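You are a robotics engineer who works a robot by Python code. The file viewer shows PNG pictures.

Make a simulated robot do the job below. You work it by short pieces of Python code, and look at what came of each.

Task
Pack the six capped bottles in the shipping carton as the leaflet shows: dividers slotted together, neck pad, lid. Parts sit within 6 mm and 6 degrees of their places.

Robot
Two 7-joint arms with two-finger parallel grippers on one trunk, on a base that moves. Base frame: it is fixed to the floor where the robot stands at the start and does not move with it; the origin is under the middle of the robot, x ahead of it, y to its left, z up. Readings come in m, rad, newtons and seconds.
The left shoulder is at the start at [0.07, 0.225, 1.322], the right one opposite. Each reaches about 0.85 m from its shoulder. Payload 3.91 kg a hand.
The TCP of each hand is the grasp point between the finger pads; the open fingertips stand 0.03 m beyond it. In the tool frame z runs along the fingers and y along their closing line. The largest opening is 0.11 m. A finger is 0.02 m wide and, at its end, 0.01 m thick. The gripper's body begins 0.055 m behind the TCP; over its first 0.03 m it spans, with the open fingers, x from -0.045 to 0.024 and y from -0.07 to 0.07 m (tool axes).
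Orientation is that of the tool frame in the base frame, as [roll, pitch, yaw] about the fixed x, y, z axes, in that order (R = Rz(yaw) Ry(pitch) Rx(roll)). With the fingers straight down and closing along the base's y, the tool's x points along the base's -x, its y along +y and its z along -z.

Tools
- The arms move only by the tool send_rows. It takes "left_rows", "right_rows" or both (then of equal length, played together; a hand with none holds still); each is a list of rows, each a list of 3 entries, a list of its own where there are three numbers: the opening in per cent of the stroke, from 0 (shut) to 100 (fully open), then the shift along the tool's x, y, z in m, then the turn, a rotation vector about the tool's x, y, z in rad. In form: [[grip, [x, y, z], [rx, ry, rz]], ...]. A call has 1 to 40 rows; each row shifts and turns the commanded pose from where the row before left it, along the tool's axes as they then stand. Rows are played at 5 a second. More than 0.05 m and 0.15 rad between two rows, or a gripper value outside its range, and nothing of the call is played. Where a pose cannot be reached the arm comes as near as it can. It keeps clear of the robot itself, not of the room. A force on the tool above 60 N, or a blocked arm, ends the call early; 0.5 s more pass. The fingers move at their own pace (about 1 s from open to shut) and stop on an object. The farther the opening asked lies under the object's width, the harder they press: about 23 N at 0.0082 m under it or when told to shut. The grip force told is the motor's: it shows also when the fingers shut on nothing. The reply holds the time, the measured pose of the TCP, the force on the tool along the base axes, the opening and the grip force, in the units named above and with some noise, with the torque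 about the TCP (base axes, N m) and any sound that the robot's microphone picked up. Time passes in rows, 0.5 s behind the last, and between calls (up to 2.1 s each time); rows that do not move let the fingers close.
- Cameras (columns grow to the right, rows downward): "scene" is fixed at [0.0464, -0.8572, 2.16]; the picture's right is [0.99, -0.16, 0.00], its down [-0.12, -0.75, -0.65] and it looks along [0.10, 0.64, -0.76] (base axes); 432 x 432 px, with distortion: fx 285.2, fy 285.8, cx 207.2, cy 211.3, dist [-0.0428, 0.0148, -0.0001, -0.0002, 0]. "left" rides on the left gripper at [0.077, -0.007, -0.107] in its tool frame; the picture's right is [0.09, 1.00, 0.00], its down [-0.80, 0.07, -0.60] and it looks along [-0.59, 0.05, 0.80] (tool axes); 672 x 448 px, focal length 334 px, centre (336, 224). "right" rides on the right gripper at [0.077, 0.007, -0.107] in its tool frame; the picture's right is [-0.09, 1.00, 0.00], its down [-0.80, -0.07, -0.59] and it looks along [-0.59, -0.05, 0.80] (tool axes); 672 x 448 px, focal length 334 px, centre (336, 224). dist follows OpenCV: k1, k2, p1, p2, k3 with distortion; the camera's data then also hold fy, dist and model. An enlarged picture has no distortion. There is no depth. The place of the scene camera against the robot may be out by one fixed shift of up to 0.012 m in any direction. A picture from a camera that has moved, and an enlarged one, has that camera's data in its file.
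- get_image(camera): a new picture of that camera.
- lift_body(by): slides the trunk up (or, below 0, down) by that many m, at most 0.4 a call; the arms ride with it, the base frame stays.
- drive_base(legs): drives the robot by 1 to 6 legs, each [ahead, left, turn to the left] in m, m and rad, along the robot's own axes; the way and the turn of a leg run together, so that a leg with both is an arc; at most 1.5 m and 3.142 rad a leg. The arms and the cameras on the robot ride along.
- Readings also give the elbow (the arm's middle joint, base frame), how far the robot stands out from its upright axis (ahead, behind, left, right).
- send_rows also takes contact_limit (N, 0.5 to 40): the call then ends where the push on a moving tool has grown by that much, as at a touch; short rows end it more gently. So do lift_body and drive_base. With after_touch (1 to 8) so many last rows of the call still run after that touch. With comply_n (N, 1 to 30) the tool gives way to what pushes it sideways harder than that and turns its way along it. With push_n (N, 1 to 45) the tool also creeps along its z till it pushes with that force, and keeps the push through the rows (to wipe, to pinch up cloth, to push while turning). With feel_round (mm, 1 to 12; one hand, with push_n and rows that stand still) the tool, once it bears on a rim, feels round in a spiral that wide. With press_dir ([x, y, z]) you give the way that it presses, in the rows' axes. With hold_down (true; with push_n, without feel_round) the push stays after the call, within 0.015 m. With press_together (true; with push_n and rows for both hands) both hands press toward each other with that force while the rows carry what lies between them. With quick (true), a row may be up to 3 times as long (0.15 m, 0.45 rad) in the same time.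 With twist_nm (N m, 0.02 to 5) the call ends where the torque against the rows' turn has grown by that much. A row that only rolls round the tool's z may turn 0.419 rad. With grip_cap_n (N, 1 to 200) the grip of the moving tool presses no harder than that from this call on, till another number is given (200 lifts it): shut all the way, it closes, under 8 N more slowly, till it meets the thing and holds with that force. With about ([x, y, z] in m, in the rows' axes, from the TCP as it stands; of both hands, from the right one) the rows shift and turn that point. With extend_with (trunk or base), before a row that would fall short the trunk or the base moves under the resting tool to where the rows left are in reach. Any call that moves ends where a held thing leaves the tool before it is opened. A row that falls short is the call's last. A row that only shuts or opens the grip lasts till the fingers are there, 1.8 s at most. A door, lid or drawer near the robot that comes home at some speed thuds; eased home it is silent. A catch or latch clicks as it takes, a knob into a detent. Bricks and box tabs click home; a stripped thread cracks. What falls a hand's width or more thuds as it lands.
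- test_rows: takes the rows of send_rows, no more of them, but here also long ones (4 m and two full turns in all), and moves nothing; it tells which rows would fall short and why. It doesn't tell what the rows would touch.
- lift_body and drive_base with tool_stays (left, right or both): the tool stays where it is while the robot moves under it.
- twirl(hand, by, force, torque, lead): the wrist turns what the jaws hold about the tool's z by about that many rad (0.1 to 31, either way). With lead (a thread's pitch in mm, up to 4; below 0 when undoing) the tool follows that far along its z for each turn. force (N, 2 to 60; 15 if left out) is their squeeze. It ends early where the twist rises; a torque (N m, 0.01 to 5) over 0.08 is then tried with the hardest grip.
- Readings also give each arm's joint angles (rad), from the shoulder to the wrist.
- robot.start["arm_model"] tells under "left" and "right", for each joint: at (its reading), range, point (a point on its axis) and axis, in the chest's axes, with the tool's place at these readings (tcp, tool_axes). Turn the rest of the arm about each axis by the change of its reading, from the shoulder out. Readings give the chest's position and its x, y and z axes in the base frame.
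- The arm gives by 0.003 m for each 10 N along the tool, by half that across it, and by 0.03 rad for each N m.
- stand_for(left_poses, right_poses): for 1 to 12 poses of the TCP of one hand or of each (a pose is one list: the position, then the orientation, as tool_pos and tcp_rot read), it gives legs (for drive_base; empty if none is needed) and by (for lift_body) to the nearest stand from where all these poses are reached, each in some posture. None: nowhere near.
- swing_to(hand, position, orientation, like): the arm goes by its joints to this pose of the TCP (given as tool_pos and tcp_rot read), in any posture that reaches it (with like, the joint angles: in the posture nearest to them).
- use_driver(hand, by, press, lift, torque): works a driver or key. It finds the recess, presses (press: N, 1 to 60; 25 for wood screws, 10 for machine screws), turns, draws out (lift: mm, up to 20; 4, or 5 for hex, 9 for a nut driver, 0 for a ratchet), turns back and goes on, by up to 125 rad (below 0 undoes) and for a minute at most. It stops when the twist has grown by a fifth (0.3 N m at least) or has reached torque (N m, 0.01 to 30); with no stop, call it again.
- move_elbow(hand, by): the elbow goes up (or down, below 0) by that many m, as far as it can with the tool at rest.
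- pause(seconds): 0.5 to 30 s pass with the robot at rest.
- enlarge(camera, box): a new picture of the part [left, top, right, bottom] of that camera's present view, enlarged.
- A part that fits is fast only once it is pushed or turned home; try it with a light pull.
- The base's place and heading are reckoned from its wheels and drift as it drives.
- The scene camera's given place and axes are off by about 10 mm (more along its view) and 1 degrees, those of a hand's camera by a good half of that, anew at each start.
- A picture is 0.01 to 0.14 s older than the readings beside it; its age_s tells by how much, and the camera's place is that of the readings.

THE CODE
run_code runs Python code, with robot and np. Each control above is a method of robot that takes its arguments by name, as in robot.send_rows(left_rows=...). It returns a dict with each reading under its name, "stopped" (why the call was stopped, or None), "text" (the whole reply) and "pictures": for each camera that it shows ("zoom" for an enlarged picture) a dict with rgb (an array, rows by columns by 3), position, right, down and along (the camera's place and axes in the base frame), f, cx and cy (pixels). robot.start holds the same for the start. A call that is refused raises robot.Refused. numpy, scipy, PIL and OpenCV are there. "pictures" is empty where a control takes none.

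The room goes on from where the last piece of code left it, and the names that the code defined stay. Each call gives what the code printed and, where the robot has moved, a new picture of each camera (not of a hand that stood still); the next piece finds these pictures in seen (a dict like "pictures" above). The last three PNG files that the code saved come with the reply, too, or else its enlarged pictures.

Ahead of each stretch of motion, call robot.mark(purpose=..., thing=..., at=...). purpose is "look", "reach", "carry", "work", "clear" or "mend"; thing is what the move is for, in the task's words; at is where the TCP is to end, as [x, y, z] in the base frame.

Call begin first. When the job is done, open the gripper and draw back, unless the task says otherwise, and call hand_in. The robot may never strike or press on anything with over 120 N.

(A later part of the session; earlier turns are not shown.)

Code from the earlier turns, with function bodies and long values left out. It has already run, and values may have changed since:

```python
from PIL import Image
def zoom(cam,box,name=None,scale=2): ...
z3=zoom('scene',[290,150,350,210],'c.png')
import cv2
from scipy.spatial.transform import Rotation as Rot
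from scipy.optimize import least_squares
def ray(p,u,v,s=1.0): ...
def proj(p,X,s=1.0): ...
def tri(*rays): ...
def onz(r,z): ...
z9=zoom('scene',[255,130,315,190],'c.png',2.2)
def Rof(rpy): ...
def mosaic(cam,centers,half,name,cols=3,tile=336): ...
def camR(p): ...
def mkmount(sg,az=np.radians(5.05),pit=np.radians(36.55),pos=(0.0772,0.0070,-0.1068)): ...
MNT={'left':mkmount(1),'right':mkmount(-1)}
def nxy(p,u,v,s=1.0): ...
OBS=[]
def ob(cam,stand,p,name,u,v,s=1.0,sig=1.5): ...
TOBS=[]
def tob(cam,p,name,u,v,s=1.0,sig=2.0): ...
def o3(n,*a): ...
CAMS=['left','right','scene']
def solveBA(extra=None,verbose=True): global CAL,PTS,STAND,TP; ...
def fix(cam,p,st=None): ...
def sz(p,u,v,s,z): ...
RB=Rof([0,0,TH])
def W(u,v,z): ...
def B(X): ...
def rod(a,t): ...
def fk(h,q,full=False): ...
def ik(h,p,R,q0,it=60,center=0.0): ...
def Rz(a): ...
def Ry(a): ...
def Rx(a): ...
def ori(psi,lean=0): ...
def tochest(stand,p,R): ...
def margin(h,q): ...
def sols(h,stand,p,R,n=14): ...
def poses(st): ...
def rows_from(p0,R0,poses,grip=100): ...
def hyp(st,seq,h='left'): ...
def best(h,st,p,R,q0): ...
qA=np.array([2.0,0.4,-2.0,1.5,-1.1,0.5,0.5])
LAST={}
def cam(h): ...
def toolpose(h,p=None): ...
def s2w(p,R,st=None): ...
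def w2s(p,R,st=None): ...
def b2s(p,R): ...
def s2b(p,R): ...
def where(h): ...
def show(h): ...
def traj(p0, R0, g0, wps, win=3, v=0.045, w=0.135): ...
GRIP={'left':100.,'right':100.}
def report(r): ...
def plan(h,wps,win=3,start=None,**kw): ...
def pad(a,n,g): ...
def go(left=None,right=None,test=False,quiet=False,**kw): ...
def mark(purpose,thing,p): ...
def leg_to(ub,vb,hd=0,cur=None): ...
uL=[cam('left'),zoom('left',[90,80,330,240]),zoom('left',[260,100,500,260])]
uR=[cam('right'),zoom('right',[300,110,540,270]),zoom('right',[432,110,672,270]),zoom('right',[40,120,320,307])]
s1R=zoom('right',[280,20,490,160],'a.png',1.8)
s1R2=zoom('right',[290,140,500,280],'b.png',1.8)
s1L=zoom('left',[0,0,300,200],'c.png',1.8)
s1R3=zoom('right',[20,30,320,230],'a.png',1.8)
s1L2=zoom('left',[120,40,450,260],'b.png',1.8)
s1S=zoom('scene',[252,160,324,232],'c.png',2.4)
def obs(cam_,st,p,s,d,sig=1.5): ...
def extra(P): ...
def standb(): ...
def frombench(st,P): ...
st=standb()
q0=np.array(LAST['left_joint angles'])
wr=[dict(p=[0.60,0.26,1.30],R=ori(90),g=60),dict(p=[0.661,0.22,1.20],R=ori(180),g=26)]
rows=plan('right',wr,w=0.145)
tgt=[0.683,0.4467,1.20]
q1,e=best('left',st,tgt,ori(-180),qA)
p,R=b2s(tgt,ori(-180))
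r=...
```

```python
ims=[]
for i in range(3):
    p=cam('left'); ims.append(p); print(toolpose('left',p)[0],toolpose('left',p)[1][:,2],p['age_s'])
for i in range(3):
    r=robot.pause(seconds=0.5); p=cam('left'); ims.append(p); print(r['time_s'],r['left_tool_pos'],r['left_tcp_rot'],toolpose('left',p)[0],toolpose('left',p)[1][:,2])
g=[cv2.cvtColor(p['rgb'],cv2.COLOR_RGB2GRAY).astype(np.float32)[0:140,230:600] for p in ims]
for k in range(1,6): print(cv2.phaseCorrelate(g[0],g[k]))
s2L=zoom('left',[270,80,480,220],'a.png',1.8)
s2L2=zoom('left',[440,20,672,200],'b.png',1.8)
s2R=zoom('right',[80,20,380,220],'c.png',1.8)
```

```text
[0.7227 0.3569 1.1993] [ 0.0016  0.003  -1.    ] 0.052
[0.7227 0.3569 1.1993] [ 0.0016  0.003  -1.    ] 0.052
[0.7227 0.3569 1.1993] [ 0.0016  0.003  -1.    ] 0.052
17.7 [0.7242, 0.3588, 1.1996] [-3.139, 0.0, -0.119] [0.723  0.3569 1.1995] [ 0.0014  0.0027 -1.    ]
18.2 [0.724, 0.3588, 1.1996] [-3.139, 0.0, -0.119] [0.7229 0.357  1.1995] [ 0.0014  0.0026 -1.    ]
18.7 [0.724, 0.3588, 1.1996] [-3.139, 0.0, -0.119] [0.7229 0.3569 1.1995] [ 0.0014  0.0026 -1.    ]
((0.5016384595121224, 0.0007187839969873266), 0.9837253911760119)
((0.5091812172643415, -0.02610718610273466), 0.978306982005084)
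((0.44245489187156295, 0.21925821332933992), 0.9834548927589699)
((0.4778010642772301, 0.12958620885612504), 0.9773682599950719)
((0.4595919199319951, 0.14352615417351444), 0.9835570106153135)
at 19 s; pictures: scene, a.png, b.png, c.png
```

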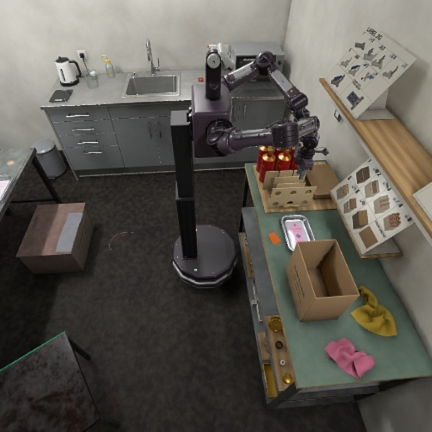

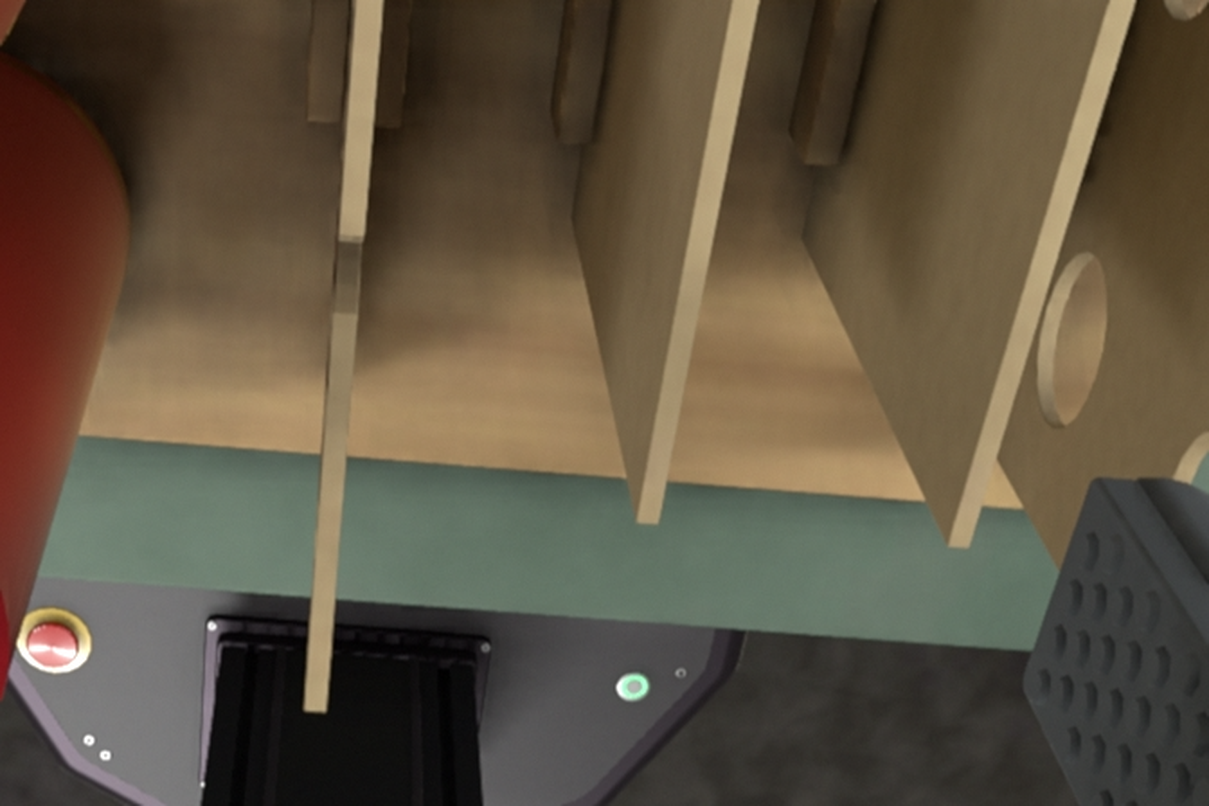

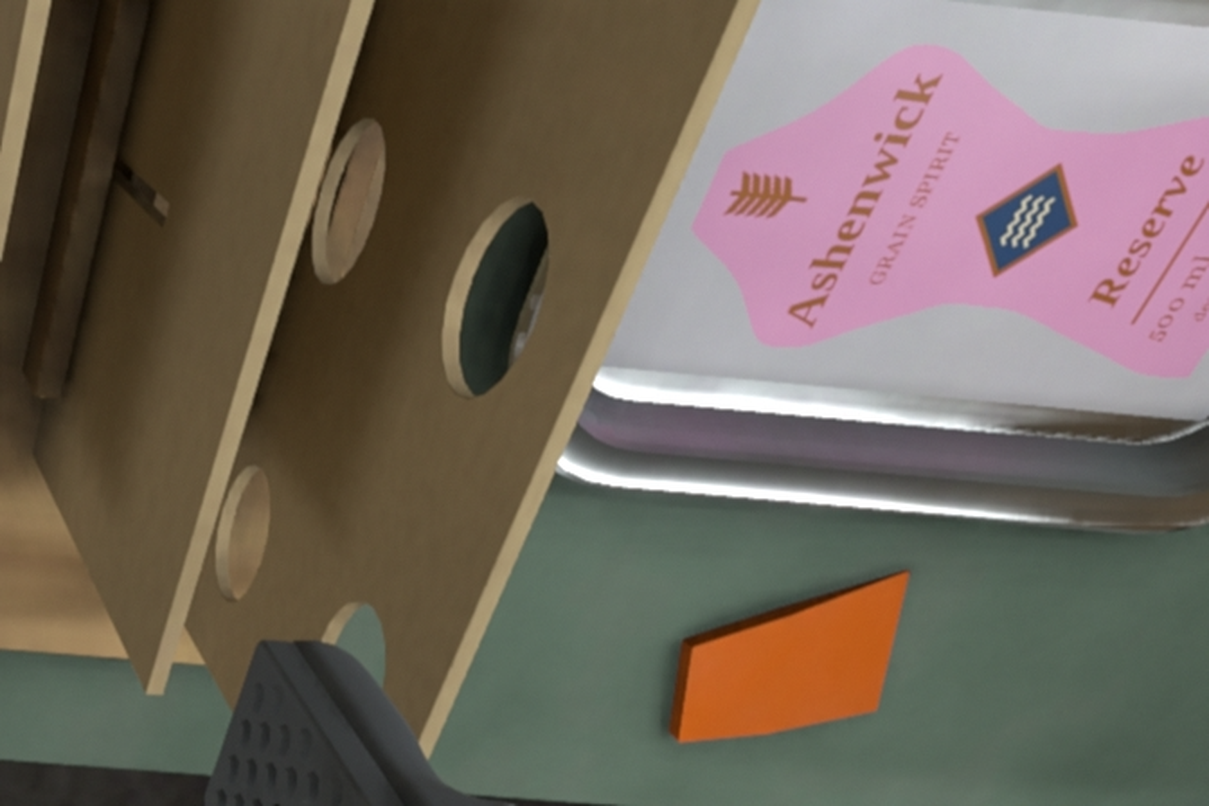

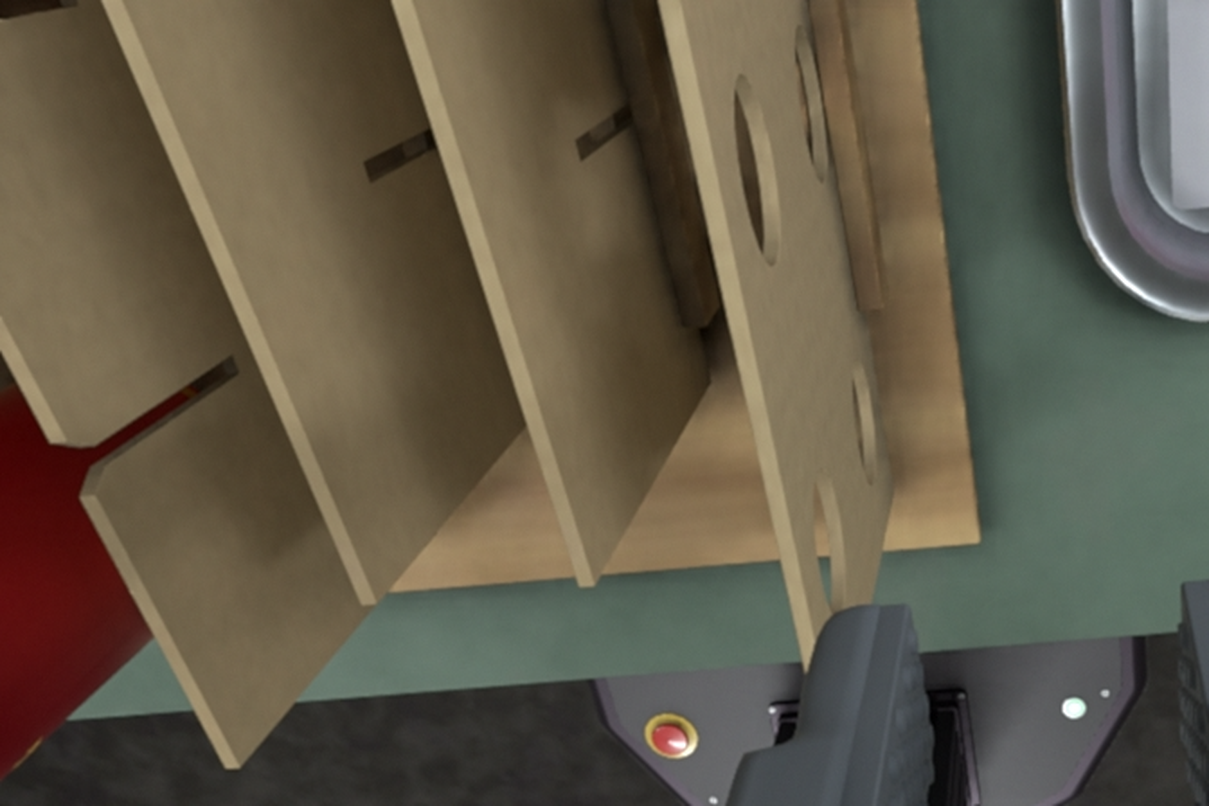

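```python
s2R2=zoom('right',[330,0,630,200],'a.png',1.8)
obs('left',1,s2L,1.8,dict(LTn=(315,712),Ls1a=(345,313),Ls1b=(351,237),c2Tn=(648,523),c1Tn=(959,547)))
obs('left',1,s2L2,1.8,dict(or1=(877,711),or2=(909,572),or3=(690,645),or4=(680,742),dia=(1027,219),wheat=(806,197)))
obs('right',1,s2R,1.8,dict(LTn=(233,768),Ls1a=(88,496),Ls1b=(57,443),c2Tn=(368,604),c1Tn=(587,585),board_nr=(980,543)))
from scipy.sparse import lil_matrix
def solveBA(extra=None,verbose=True,vs=(0.0015,0.0007),fixed=None):
    global CAL,STAND,PTS,TP,VIEW
    names=sorted(set(o['n'] for o in OBS)); cnt={n:sum(o['n']==n for o in OBS) for n in names}
    names=[n for n in names if cnt[n]>1]; idx={n:i for i,n in enumerate(names)}
    ob_=[o for o in OBS if o['n'] in idx]
    ns=max(o['st'] for o in ob_)
    keys=[None]+sorted(set((o['cam'],o['st'])+tuple(np.round(o['p'],4)) for o in ob_ if o['cam']!='scene'))
    ov=np.array([0 if o['cam']=='scene' else keys.index((o['cam'],o['st'])+tuple(np.round(o['p'],4))) for o in ob_]); nv=len(keys)-1
    X0=[]
    for n in names:
        rs=[]
        for o in ob_:
            if o['n']==n:
                d=o['R']@np.r_[o['xy'],1]; rs.append((o['p'],d/np.linalg.norm(d)))
        X0.append(PTS[n] if n in PTS else tri(*rs)[0])
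    i1=24+3*ns; i2=i1+6*nv
    s0=np.zeros((ns,3)); s0[:min(ns,len(STAND)-1)]=STAND[1:ns+1]
    x0=np.r_[np.zeros(18),[0.01,0.03,0.026,0.02,0.04,-0.06],s0.ravel(),np.zeros(6*nv),np.array(X0).ravel()]
    oc=np.array([CAMS.index(o['cam']) for o in ob_]); os_=np.array([o['st'] if o['cam']!='scene' else 0 for o in ob_]); oi=np.array([idx[o['n']] for o in ob_])
    oR=np.array([o['R'] for o in ob_]); op=np.array([o['p'] for o in ob_]); oxy=np.array([o['xy'] for o in ob_]); osg=np.array([o['sig'] for o in ob_])
    def res(x,split=False):
        c=x[:18].reshape(3,6); a,z0,sx,y1,y2,sz=x[18:24]; st=np.vstack([np.zeros(3),x[24:i1].reshape(-1,3)]); V=np.vstack([np.zeros(6),x[i1:i2].reshape(-1,6)]); X=x[i2:].reshape(-1,3)
        dR=Rot.from_rotvec(c[:,:3]).as_matrix()
        P=X[oi].copy(); s=st[os_]
        dx=P[:,0]-s[:,0]; dy=P[:,1]-s[:,1]; cs,sn=np.cos(s[:,2]),np.sin(s[:,2])
        P[:,0]=cs*dx+sn*dy; P[:,1]=-sn*dx+cs*dy
        D=P-op-V[ov,3:]; D=D-np.cross(V[ov,:3],D)
        q=np.einsum('nji,nj->ni',oR,D)-c[oc,3:]; q=np.einsum('nji,nj->ni',dR[oc],q)
        r1=((q[:,:2]/q[:,2:]-oxy)/osg[:,None])
        T={'f-+':[a,-0.055,z0],'f--':[-a,-0.055,z0],'f++':[a,0.055,z0],'f+-':[-a,0.055,z0],'s0':[sx,-y2,sz],'s1':[sx,-y1,sz],'s2':[sx,y1,sz],'s3':[sx,y2,sz]}
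        r2=[]
        for o in TOBS:
            k=CAMS.index(o['cam']); Rm,pm=MNT[o['cam']]
            Pt=np.array(T[o['n']]) if isinstance(o['n'],str) else np.array([o['n'][0]*a,o['n'][1],z0])
            q=dR[k].T@(Rm.T@(Pt-pm)-c[k,3:]); r2.append((q[:2]/q[2]-o['xy'])/o['sig'])
        r2=np.array(r2)
        pr=np.r_[c[:2,:3].ravel()/0.01,c[:2,3:].ravel()/0.005,c[2,:3]/0.015,c[2,3:]/0.015,(a-0.01)/0.0005,(z0-0.03)/0.001,(sx-0.025)/0.004,(st[1:]/[0.03,0.03,0.04]).ravel(),(V[1:]/np.repeat(vs,3)).ravel()]
        ex=extra({n:X[i] for n,i in idx.items()}) if extra else []
        if split: return r1,r2,pr,ex
        return np.r_[r1.ravel(),r2.ravel(),pr,ex]
    sol=least_squares(res,x0,loss='soft_l1',f_scale=2.0,x_scale=0.01)
    x=sol.x; c=x[:18].reshape(3,6)
    CAL={k:(Rot.from_rotvec(c[i,:3]).as_matrix(),c[i,3:]) for i,k in enumerate(CAMS)}
    STAND=np.vstack([np.zeros(3),x[24:i1].reshape(-1,3)]); X=x[i2:].reshape(-1,3); PTS={n:X[i] for n,i in idx.items()}; TP=x[18:24]
    VIEW={k:v for k,v in zip(keys[1:],x[i1:i2].reshape(-1,6))}
    r1,r2,pr,ex=res(x,True)
    if verbose:
        C=np.linalg.pinv(sol.jac.T@sol.jac); sd=np.sqrt(np.diag(C))
        print('cal\n',c,'\nsd\n',sd[:18].reshape(3,6),'\ntool',TP,'\nstands',STAND,'rms',np.sqrt((r1**2).mean()),np.sqrt((r2**2).mean()),'cost',sol.cost)
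        for k,v in VIEW.items(): print('  view',k[:2],np.array(k[2:]),v*1000)
        for o,r in zip(ob_,r1):
            if np.abs(r).max()>3 and not o['n'].startswith('_'): print('  big',o['cam'],o['st'],o['n'],r)
    return sol
solveBA(extra,vs=(0.0001,0.0001)); solveBA(extra)
for n in PTS: print(n,B(PTS[n]))
```

```text
cal
 [[-0.0095 -0.0008  0.      0.0008  0.0029  0.0042]
 [ 0.0061 -0.0012 -0.0029 -0.0022 -0.0004  0.0012]
 [ 0.0068  0.002   0.0165 -0.0116 -0.0039  0.0231]] 
sd
 [[0.0006 0.0005 0.0005 0.0001 0.0006 0.0008]
 [0.0005 0.0004 0.0005 0.0001 0.0006 0.0008]
 [0.0025 0.002  0.0014 0.0033 0.0043 0.0026]] 
tool [ 0.0095  0.0299  0.023   0.0249  0.0453 -0.0628] 
stands [[0.     0.     0.    ]
 [0.0046 0.006  0.0074]] rms 0.7562277461049132 0.6524613199170567 cost 120.11084177579622
  view ('left', 0) [0.317  0.2569 1.4011] [ 0.1    -0.1104  0.0825  0.256   0.3254  0.0257]
  view ('left', 0) [0.3181 0.258  1.5001] [-0.0181  0.0407 -0.0078 -0.0532 -0.03   -0.0344]
  view ('left', 1) [0.5593 0.6041 1.5019] [-0.1237  0.0294 -0.0467 -0.0901 -0.2501  0.0979]
  view ('left', 1) [0.8002 0.3543 1.3064] [-0.0252 -0.0511 -0.0006  0.3101 -0.0234 -0.0736]
  view ('right', 0) [ 0.29   -0.0738  1.3977] [-0.0219  0.0481 -0.0001 -0.0728 -0.0206 -0.0417]
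  view ('right', 0) [ 0.2911 -0.0729  1.4988] [-0.085   0.033  -0.0366 -0.0381 -0.152  -0.0419]
  view ('right', 1) [0.4906 0.279  1.4975] [ 0.0942 -0.0393  0.0442  0.0828  0.2979  0.0083]
  view ('right', 1) [0.7537 0.1208 1.3062] [ 0.0176  0.0618  0.0293 -0.2782  0.0135  0.0671]
  big scene 0 ledge [-3.5091  1.7019]
cal
 [[-0.0112 -0.0012  0.0009  0.0008  0.0027  0.0042]
 [ 0.0047 -0.0023 -0.0013 -0.002  -0.0006  0.0011]
 [ 0.0079  0.0029  0.0157 -0.0128 -0.0019  0.021 ]] 
sd
 [[0.0013 0.0009 0.0005 0.0001 0.0006 0.0008]
 [0.0013 0.0008 0.0006 0.0001 0.0006 0.0008]
 [0.0025 0.0022 0.0016 0.0035 0.0044 0.0036]] 
tool [ 0.0095  0.0298  0.0228  0.025   0.0456 -0.0625] 
stands [[0.     0.     0.    ]
 [0.0057 0.005  0.0088]] rms 0.4963878967104035 0.21672030368416628 cost 45.85654279547914
  view ('left', 0) [0.317  0.2569 1.4011] [ 1.0359 -1.3353  0.8451  0.3952  0.2816 -0.2123]
  view ('left', 0) [0.3181 0.258  1.5001] [-0.022   0.5538 -0.2713  0.0864 -0.0821 -0.0955]
  view ('left', 1) [0.5593 0.6041 1.5019] [-1.2985  0.1067 -0.6235 -0.2388 -0.3411  0.5349]
  view ('left', 1) [0.8002 0.3543 1.3064] [-0.4467 -0.7568  0.1614  0.6922 -0.0761 -0.5986]
  view ('right', 0) [ 0.29   -0.0738  1.3977] [-0.3408  0.1123  0.379  -0.369   0.2115  0.2664]
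  view ('right', 0) [ 0.2911 -0.0729  1.4988] [-0.53    0.3228 -0.0058 -0.092  -0.4602 -0.2636]
  view ('right', 1) [0.4906 0.279  1.4975] [0.5943 0.2152 0.5456 0.1604 0.3716 0.0832]
  view ('right', 1) [0.7537 0.1208 1.3062] [ 0.4929  0.6286  0.332  -0.587   0.051   0.3028]
  big scene 0 ledge [-3.7401  1.745 ]
LBn [0.5572 0.4475 0.8572]
LTf [0.8112 0.4473 1.0067]
LTn [0.5563 0.447  1.0067]
Ls1a [0.6333 0.4473 1.0065]
Ls1b [0.6461 0.4473 1.0071]
Ls2a [0.7206 0.4475 1.0072]
Ls2b [0.7334 0.4469 1.0077]
board_nr [0.5351 0.2531 0.8557]
c1Bn [0.5992 0.3375 0.865 ]
c1Tf [0.7677 0.3376 1.0069]
c1Tn [0.6004 0.3375 1.0067]
c2Bn [0.6009 0.3925 0.8571]
c2Tf [0.7673 0.3925 1.0066]
c2Tn [0.6003 0.3924 1.0067]
cB_fl [ 0.7415 -0.1317  0.8489]
cB_nl [ 0.5649 -0.1328  0.8489]
cB_nr [ 0.5651 -0.3984  0.8488]
cT_nl [ 0.5651 -0.1324  1.1026]
cT_nr [ 0.5652 -0.3989  1.1028]
cap00 [0.5881 0.5366 1.1018]
cap01 [0.5883 0.6369 1.1008]
cap10 [0.689  0.5372 1.1007]
cap11 [0.6885 0.637  1.1005]
cap20 [0.7887 0.5375 1.1008]
cap21 [0.7877 0.637  1.1016]
dia [0.6881 0.074  0.8504]
ledge [0.875  0.2603 1.011 ]
lid_fl [1.0462 0.6135 0.8991]
lid_nr [0.8545 0.3335 0.9017]
or1 [0.5345 0.0282 0.8496]
or2 [0.5844 0.046  0.8496]
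or3 [0.5547 0.1067 0.8538]
or4 [0.5193 0.094  0.855 ]
padBn [0.557  0.2825 0.8573]
padTf [0.8115 0.2826 1.0246]
padTn [0.5569 0.2828 1.0245]
tr1 [0.64   0.1801 0.8503]
tr2 [0.7365 0.1803 0.8503]
tr3 [ 0.6398 -0.0142  0.8501]
wheat [0.6883 0.1387 0.8503]
at 19 s; pictures: a.png
```

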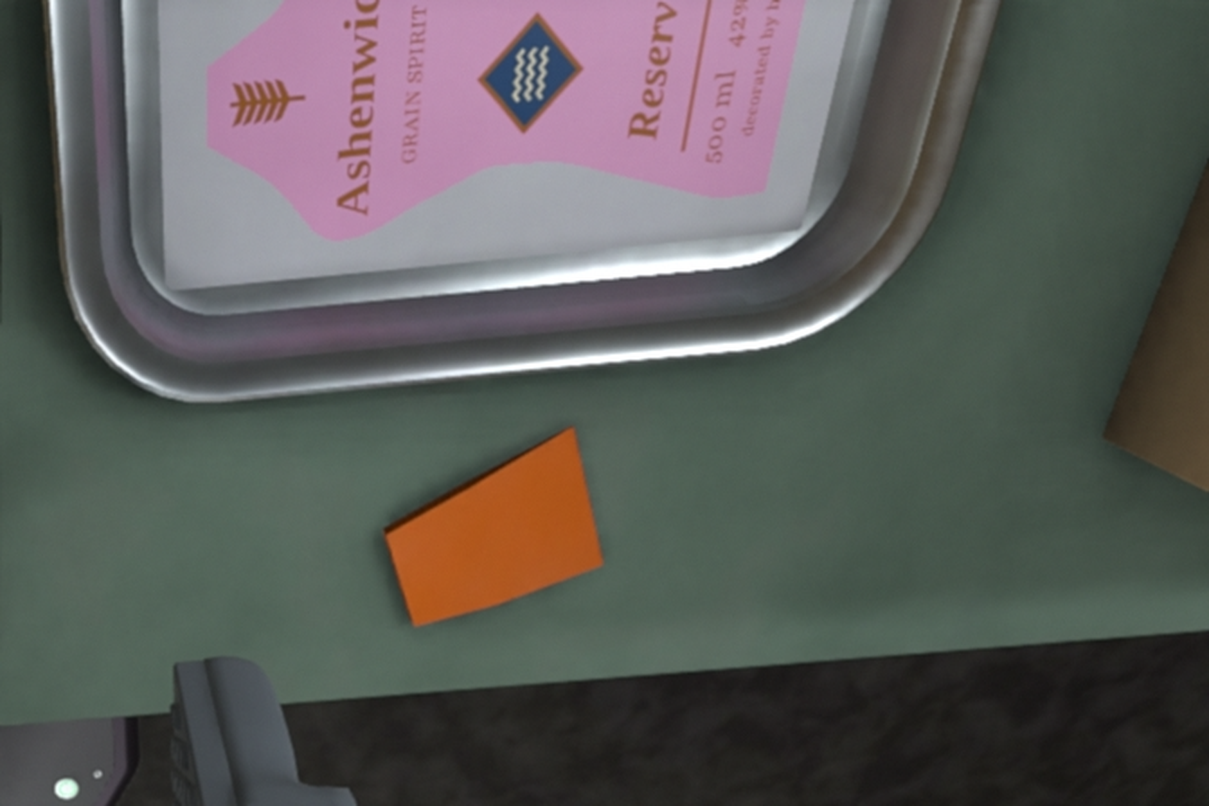

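```python
obs('right',1,s2R2,1.8,dict(or1=(603,564),or2=(574,428),or3=(386,534),or4=(414,626),dia=(530,73),wheat=(305,97),tr1=(166,290),cB_nl=(1104,437)))
solveBA(extra,verbose=False,vs=(0.0012,0.0006))
Lc=B((PTS['LTn']+PTS['LTf'])/2); print(Lc,STAND, B(PTS['LTn']),B(PTS['LTf']))
GRIP['left']=26.
tgt=[Lc[0],Lc[1],Lc[2]+0.005]
rows=plan('left',[dict(p=[Lc[0],Lc[1],1.09],R=ori(-180),v=0.02),dict(p=tgt,v=0.02)])
mark('reach','long divider',tgt)
r=go(left=rows); show('left')
a=zoom('left',[200,60,500,260],'a.png',1.6)
a=zoom('scene',[255,110,345,200],'b.png',2.2)
```

```text
[0.6837 0.4471 1.0067] [[0.     0.     0.    ]
 [0.0056 0.0052 0.0085]] [0.5563 0.447  1.0067] [0.8111 0.4472 1.0067]
STOPPED stopped in row 12 (left hand): the force on the tool passed its limit at 67 N (the readings are from after the stop); the commanded pose is now the measured one
  time_s 21.4
  left_tool_pos [0.7399, 0.3535, 1.0639]
  left_tcp_rot [-3.115, -0.008, -0.116]
  left_force [0.0, -1.0, -0.9]
  left_torque [-0.07, 0.0, 0.0]
  left_opening 0.028
  left_gripper_force 0.0
  left_joint angles [1.785, 0.075, -2.208, 1.384, -1.016, 0.297, -0.236]
  left_elbow [0.6054, 0.5777, 1.4732]
  right_tool_pos [0.6852, 0.1349, 1.1974]
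  right_tcp_rot [3.14, 0.011, -0.117]
  right_force [0.5, -0.7, -0.6]
  right_torque [-0.01, 0.02, 0.01]
  right_opening 0.0289
  right_gripper_force 0.0
  right_joint angles [2.178, 0.62, -2.246, 1.801, -1.18, 0.405, -0.482]
  right_elbow [0.4499, -0.0277, 1.5528]
  left joints allow a turn about the tool's z of [2.967, -3.491]
  robot x, y, heading [0.219, 0.3924, -0.128]
  chest position [0.2299, 0.3877, 1.42]
  stops so far 1, the hardest at 67 N
  stopped in row 12 (left hand) the force on the tool passed its limit at 67 N (the readings are from after the stop); the commanded pose is now the measured one
left bench [0.6983 0.4434 1.063 ] psi -179.83 z-axis [ 0.0095  0.0281 -0.9996]
at 21 s; hardest force stop 67 N; pictures: scene, right, left, a.png, b.png
```

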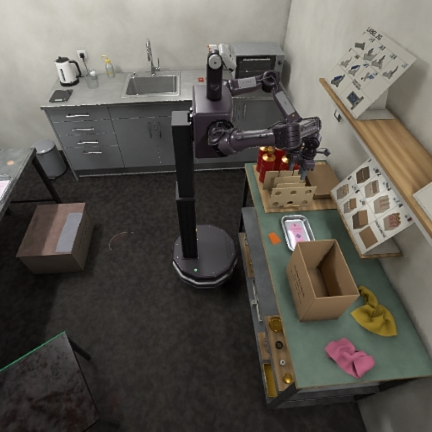

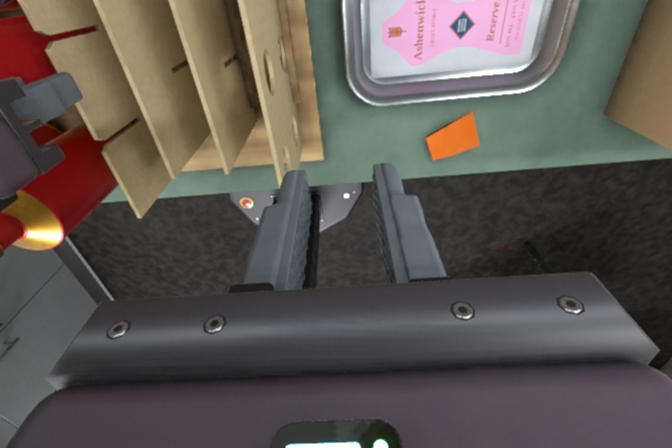

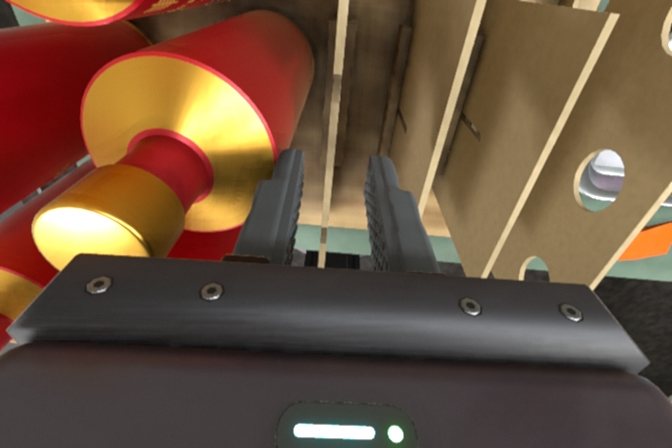

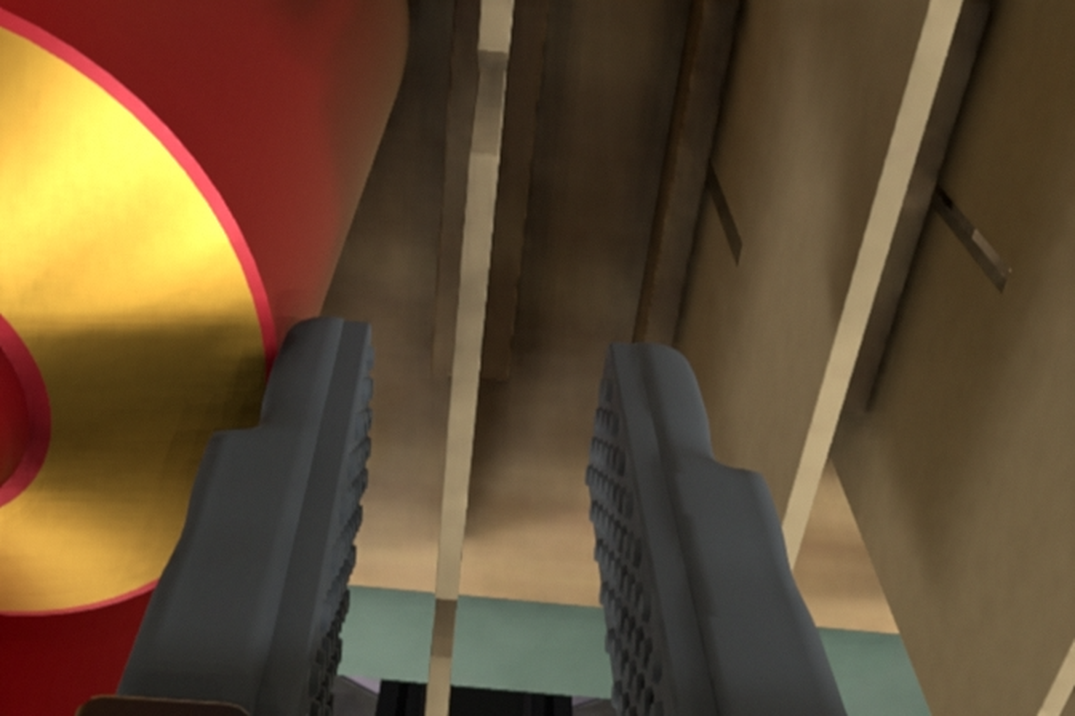

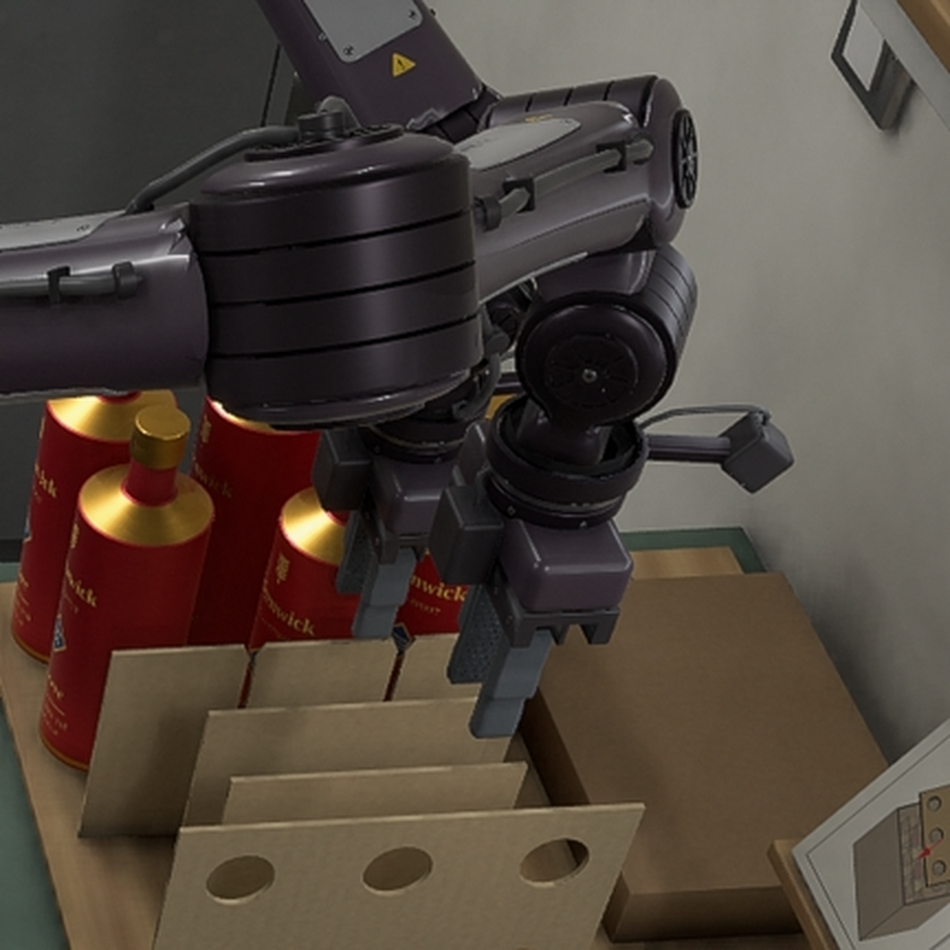

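```python
print(r['text'])
r2=robot.pause(seconds=0.5); report(r2); print(r2['text'])
show('left');show('right')
def overlay(cam_,p,segs,name,s=1.0,st=None,col=(0,255,0),pts=None):
    q=fix(cam_,p,st); im=np.array(Image.fromarray(p['rgb']).resize((int(p['rgb'].shape[1]*s),int(p['rgb'].shape[0]*s)),Image.LANCZOS))
    for P in segs:
        P=np.array(P,float); D=np.vstack([np.linspace(P[i],P[i+1],12) for i in range(len(P)-1)])@RB.T
        ok=(D-q['position'])@q['along']>0.02
        uv=proj(q,D[ok],s)
        if len(uv)>1: cv2.polylines(im,[np.round(uv*16).astype(np.int32)],False,col,1,cv2.LINE_AA,4)
    if name: Image.fromarray(im).save(name)
    return im
def circ(c,r,n=32): return [[c[0]+r*np.cos(t),c[1]+r*np.sin(t),c[2]] for t in np.linspace(0,2*np.pi,n+1)]
caps={n:B(PTS[n]) for n in PTS if n.startswith('cap')}
segs=[circ(c,0.0155) for c in caps.values()]+[circ([c[0],c[1],0.857],0.039) for c in caps.values()]+[[B(PTS[a+'Tn']),B(PTS[a+'Tf'])] for a in ('L','c1','c2','pad')]
overlay('left',cam('left'),segs,'a.png',1.8)
overlay('scene',zoom('scene',[252,130,324,202]),segs,'b.png',2.3)
overlay('right',zoom('right',[0,20,330,240]),segs,'c.png',1.8);
```

```text
time_s: 21.4
left_tool_pos: [0.7399, 0.3535, 1.0639]
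left_tcp_rot: [-3.115, -0.008, -0.116]
left_force: [0.0, -1.0, -0.9]
left_torque: [-0.07, 0.0, 0.0]
left_opening: 0.028
left_gripper_force: 0.0
left_joint angles: [1.785, 0.075, -2.208, 1.384, -1.016, 0.297, -0.236]
left_elbow: [0.6054, 0.5777, 1.4732]
right_tool_pos: [0.6852, 0.1349, 1.1974]
right_tcp_rot: [3.14, 0.011, -0.117]
right_force: [0.5, -0.7, -0.6]
right_torque: [-0.01, 0.02, 0.01]
right_opening: 0.0289
right_gripper_force: 0.0
right_joint angles: [2.178, 0.62, -2.246, 1.801, -1.18, 0.405, -0.482]
right_elbow: [0.4499, -0.0277, 1.5528]
left joints allow a turn about the tool's z of: [2.967, -3.491]
trunk travel left (down, up): [-0.917, 0.023]
robot x, y, heading: [0.219, 0.3924, -0.128]
stands out: [0.627, 0.265, 0.305, 0.467]
chest position: [0.2299, 0.3877, 1.42]
chest axes: [[0.9923, -0.1231, -0.0102], [0.1231, 0.9924, 0.0008], [0.0101, -0.0021, 0.9999]]
stops so far: 1, the hardest at 67 N
stopped in row 12 (left hand): the force on the tool passed its limit at 67 N (the readings are from after the stop); the commanded pose is now the measured one
  time_s 21.9
  left_tool_pos [0.7319, 0.3546, 1.0695]
  left_tcp_rot [-3.119, -0.015, -0.114]
  left_force [-0.6, 0.7, -0.7]
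  left_mean force [-0.29, 0.0, -0.13]
  left_torque [-0.04, 0.04, -0.02]
  left_opening 0.0281
  left_gripper_force 0.1
  left_joint angles [1.787, 0.084, -2.204, 1.389, -1.012, 0.295, -0.236]
  left_elbow [0.6072, 0.5778, 1.4723]
  right_tool_pos [0.6763, 0.1358, 1.2007]
  right_tcp_rot [-3.141, 0.004, -0.117]
  right_force [-0.5, 0.3, -0.2]
  right_mean force [-0.27, 0.14, 0.05]
  right_torque [-0.01, 0.04, 0.02]
  right_opening 0.0289
  right_gripper_force 0.0
  right_joint angles [2.18, 0.625, -2.246, 1.806, -1.18, 0.401, -0.482]
  right_elbow [0.4476, -0.0275, 1.5559]
  robot x, y, heading [0.2127, 0.3928, -0.126]
  chest position [0.2197, 0.3895, 1.4194]
  stops so far 1, the hardest at 67 N
time_s: 21.9
left_tool_pos: [0.7319, 0.3546, 1.0695]
left_tcp_rot: [-3.119, -0.015, -0.114]
left_force: [-0.6, 0.7, -0.7]
left_mean force: [-0.29, 0.0, -0.13]
left_torque: [-0.04, 0.04, -0.02]
left_opening: 0.0281
left_gripper_force: 0.1
left_joint angles: [1.787, 0.084, -2.204, 1.389, -1.012, 0.295, -0.236]
left_elbow: [0.6072, 0.5778, 1.4723]
right_tool_pos: [0.6763, 0.1358, 1.2007]
right_tcp_rot: [-3.141, 0.004, -0.117]
right_force: [-0.5, 0.3, -0.2]
right_mean force: [-0.27, 0.14, 0.05]
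right_torque: [-0.01, 0.04, 0.02]
right_opening: 0.0289
right_gripper_force: 0.0
right_joint angles: [2.18, 0.625, -2.246, 1.806, -1.18, 0.401, -0.482]
right_elbow: [0.4476, -0.0275, 1.5559]
trunk travel left (down, up): [-0.917, 0.023]
robot x, y, heading: [0.2127, 0.3928, -0.126]
stands out: [0.619, 0.265, 0.307, 0.469]
chest position: [0.2197, 0.3895, 1.4194]
chest axes: [[0.9923, -0.1235, -0.0035], [0.1235, 0.9923, 0.0011], [0.0034, -0.0015, 1.0]]
stops so far: 1, the hardest at 67 N
left bench [0.6886 0.4427 1.0694] psi -179.81 z-axis [ 0.0151  0.0222 -0.9996]
right bench [0.6616 0.2202 1.2012] psi 179.96 z-axis [-0.0016 -0.0009 -1.    ]
at 22 s; pictures: scene, right, left, a.png, b.png, c.png
```

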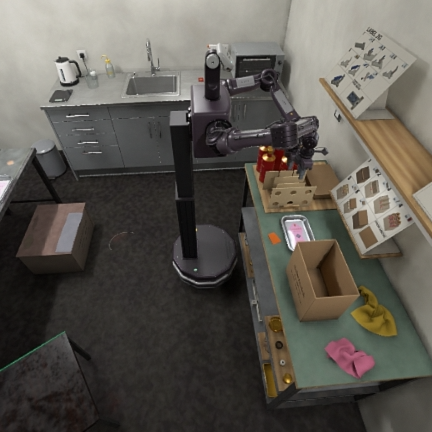

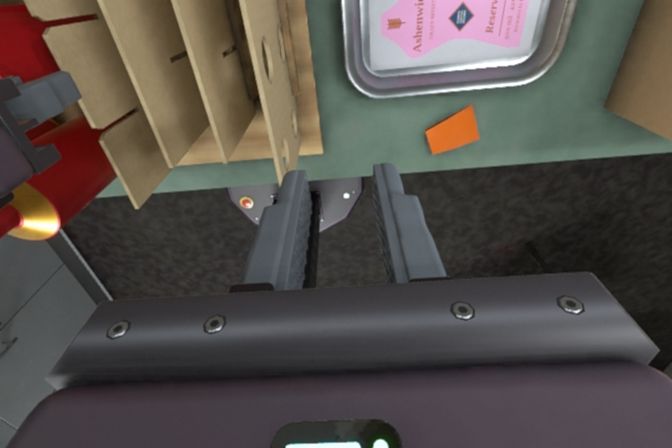

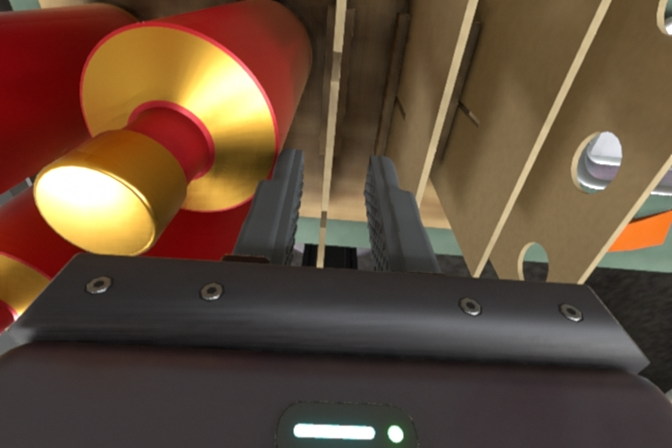

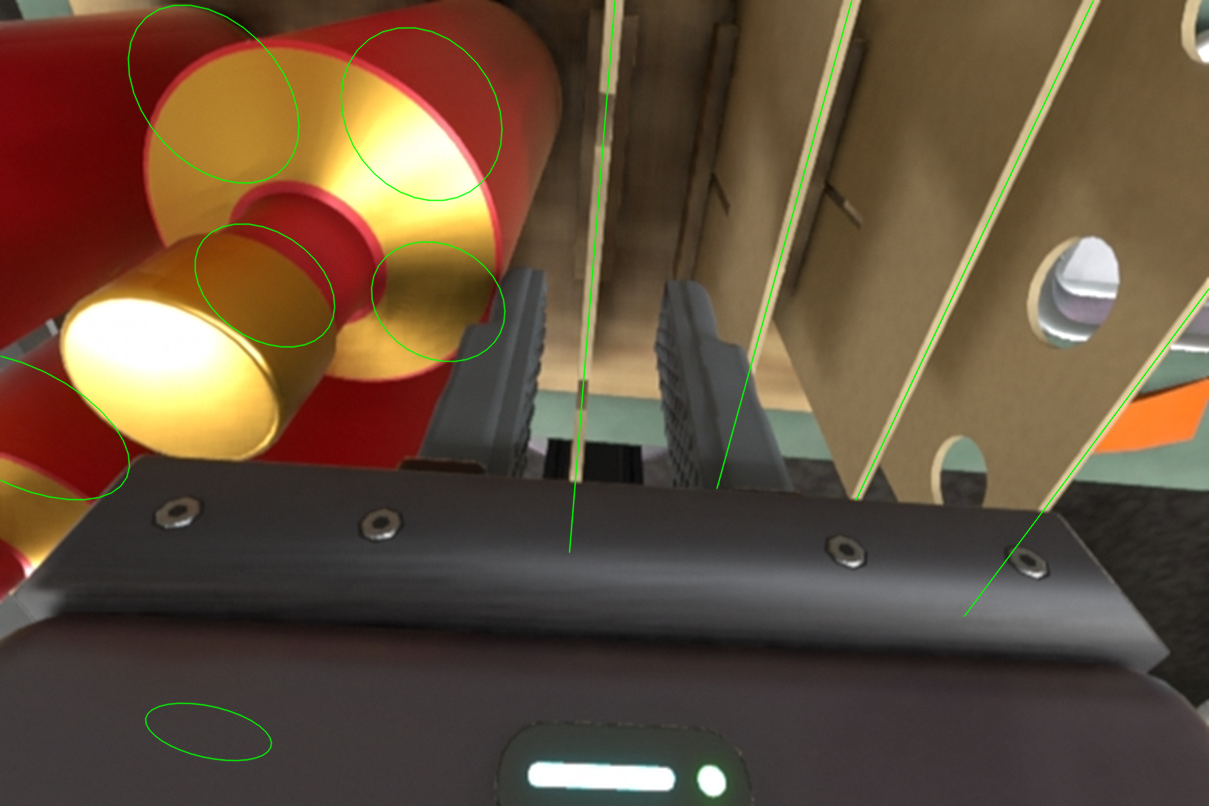

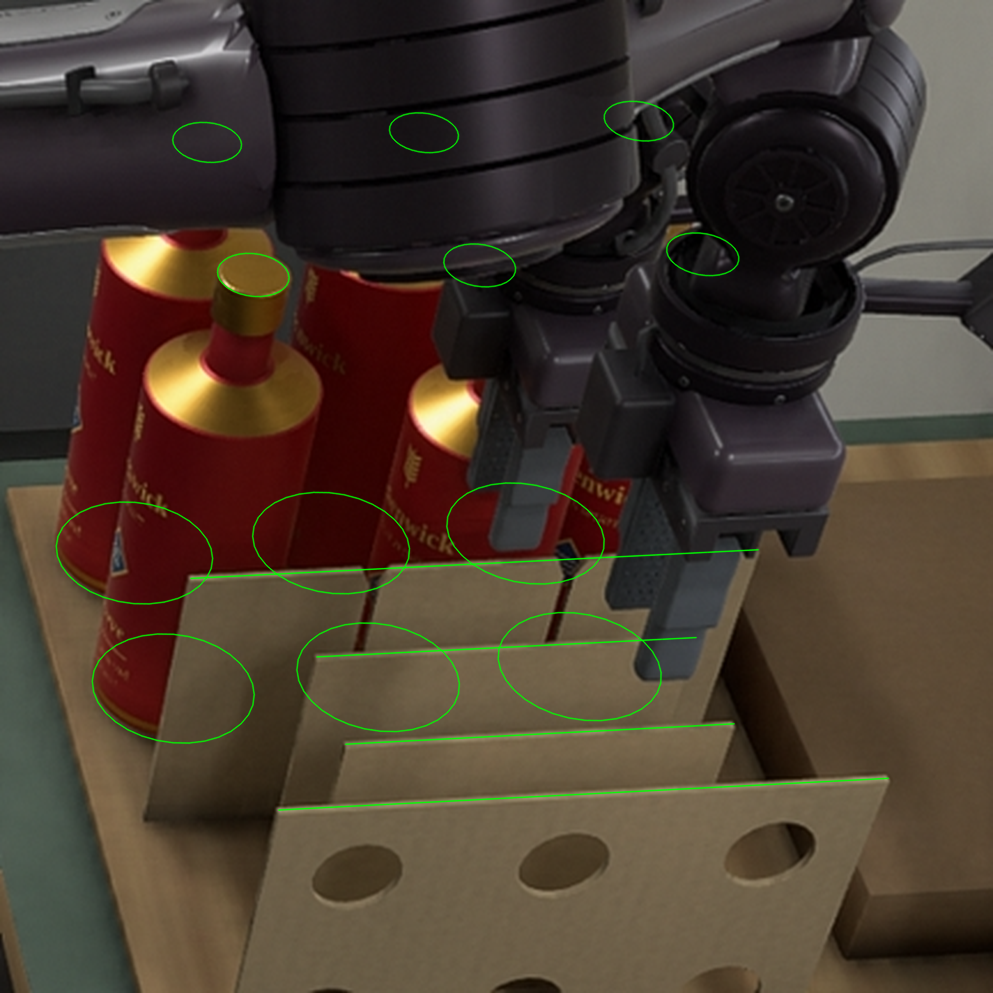

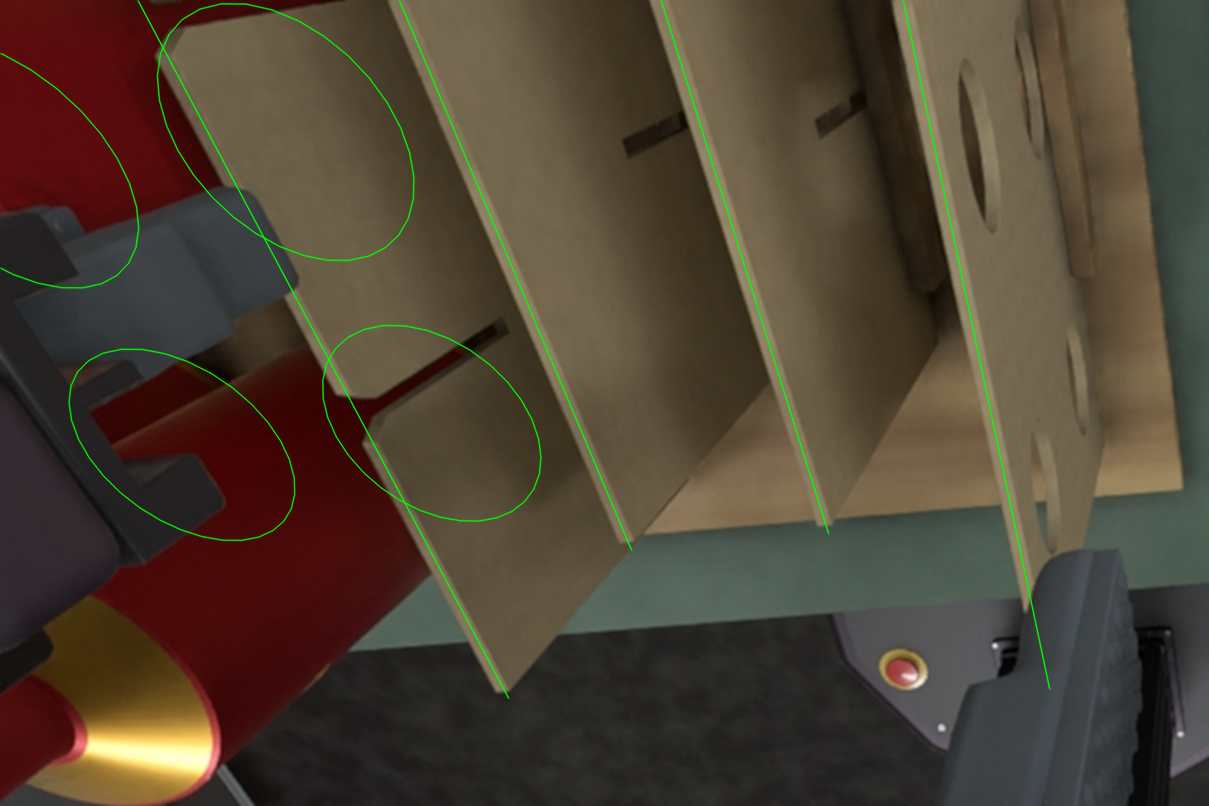

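```python
overlay('left',ims[0],segs,'a.png',1.8)
pn=cam('left'); q=fix('left',pn)
print('cap now',B(onz(ray(q,170,379,1.8),1.101)))
q0=fix('left',ims[0])
for uv in [(181,93),(209,227),(73,217),(12,80)]: print(B(onz(ray(q0,*uv),1.101)))
overlay('right',s2R,segs,'b.png',1.5);
```

```text
cap now [0.7027 0.5094 1.101 ]
[0.6882 0.5379 1.101 ]
[0.5882 0.5359 1.101 ]
[0.589  0.6369 1.101 ]
[0.6873 0.6339 1.101 ]
at 22 s; pictures: a.png, b.png
```

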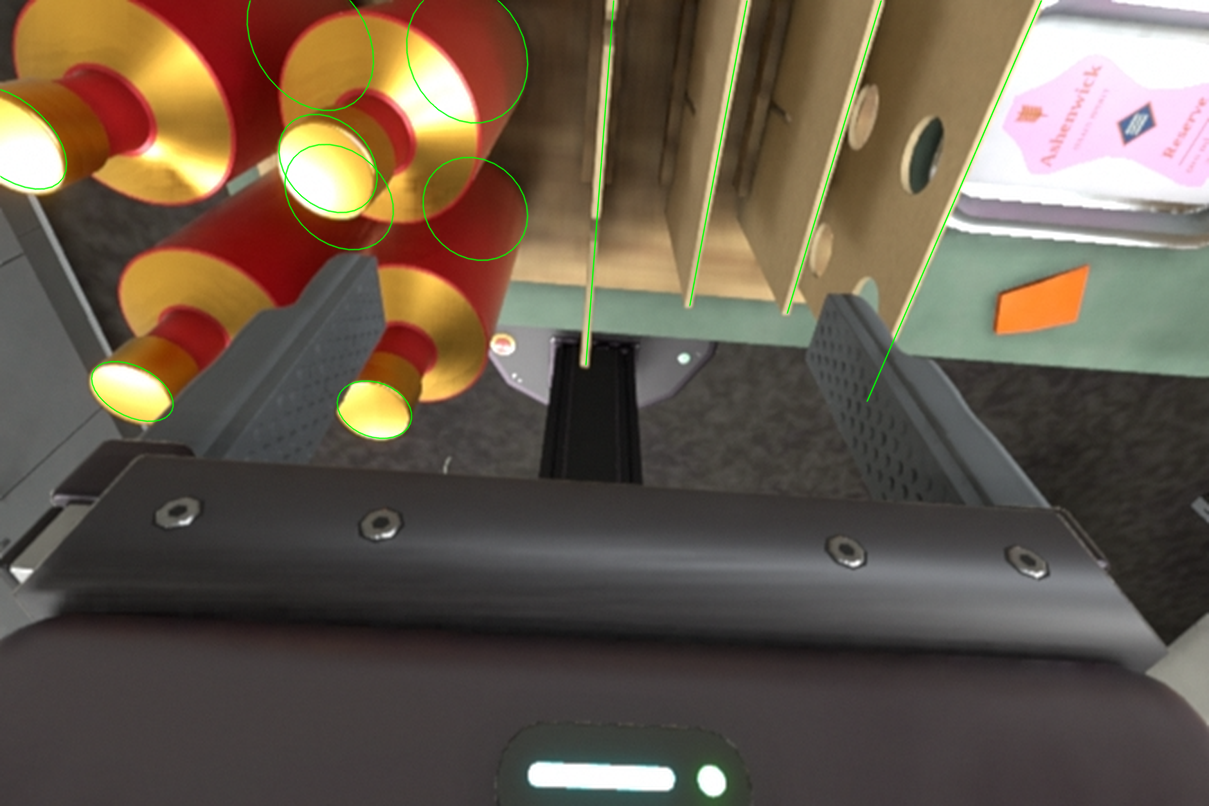

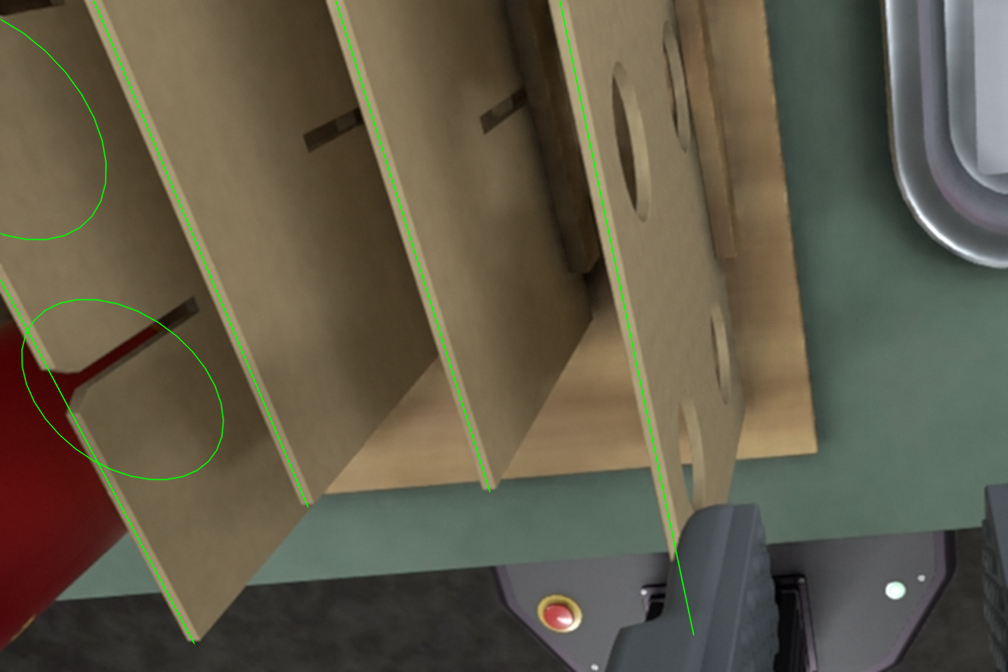

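```python
s3L=zoom('left',[260,0,470,140],'a.png',1.5)
s3R=zoom('right',[80,20,380,220],'b.png',1.8)
s3R2=zoom('right',[330,0,630,200],'c.png',1.8)
```

```text
at 22 s; pictures: a.png, b.png, c.png
```

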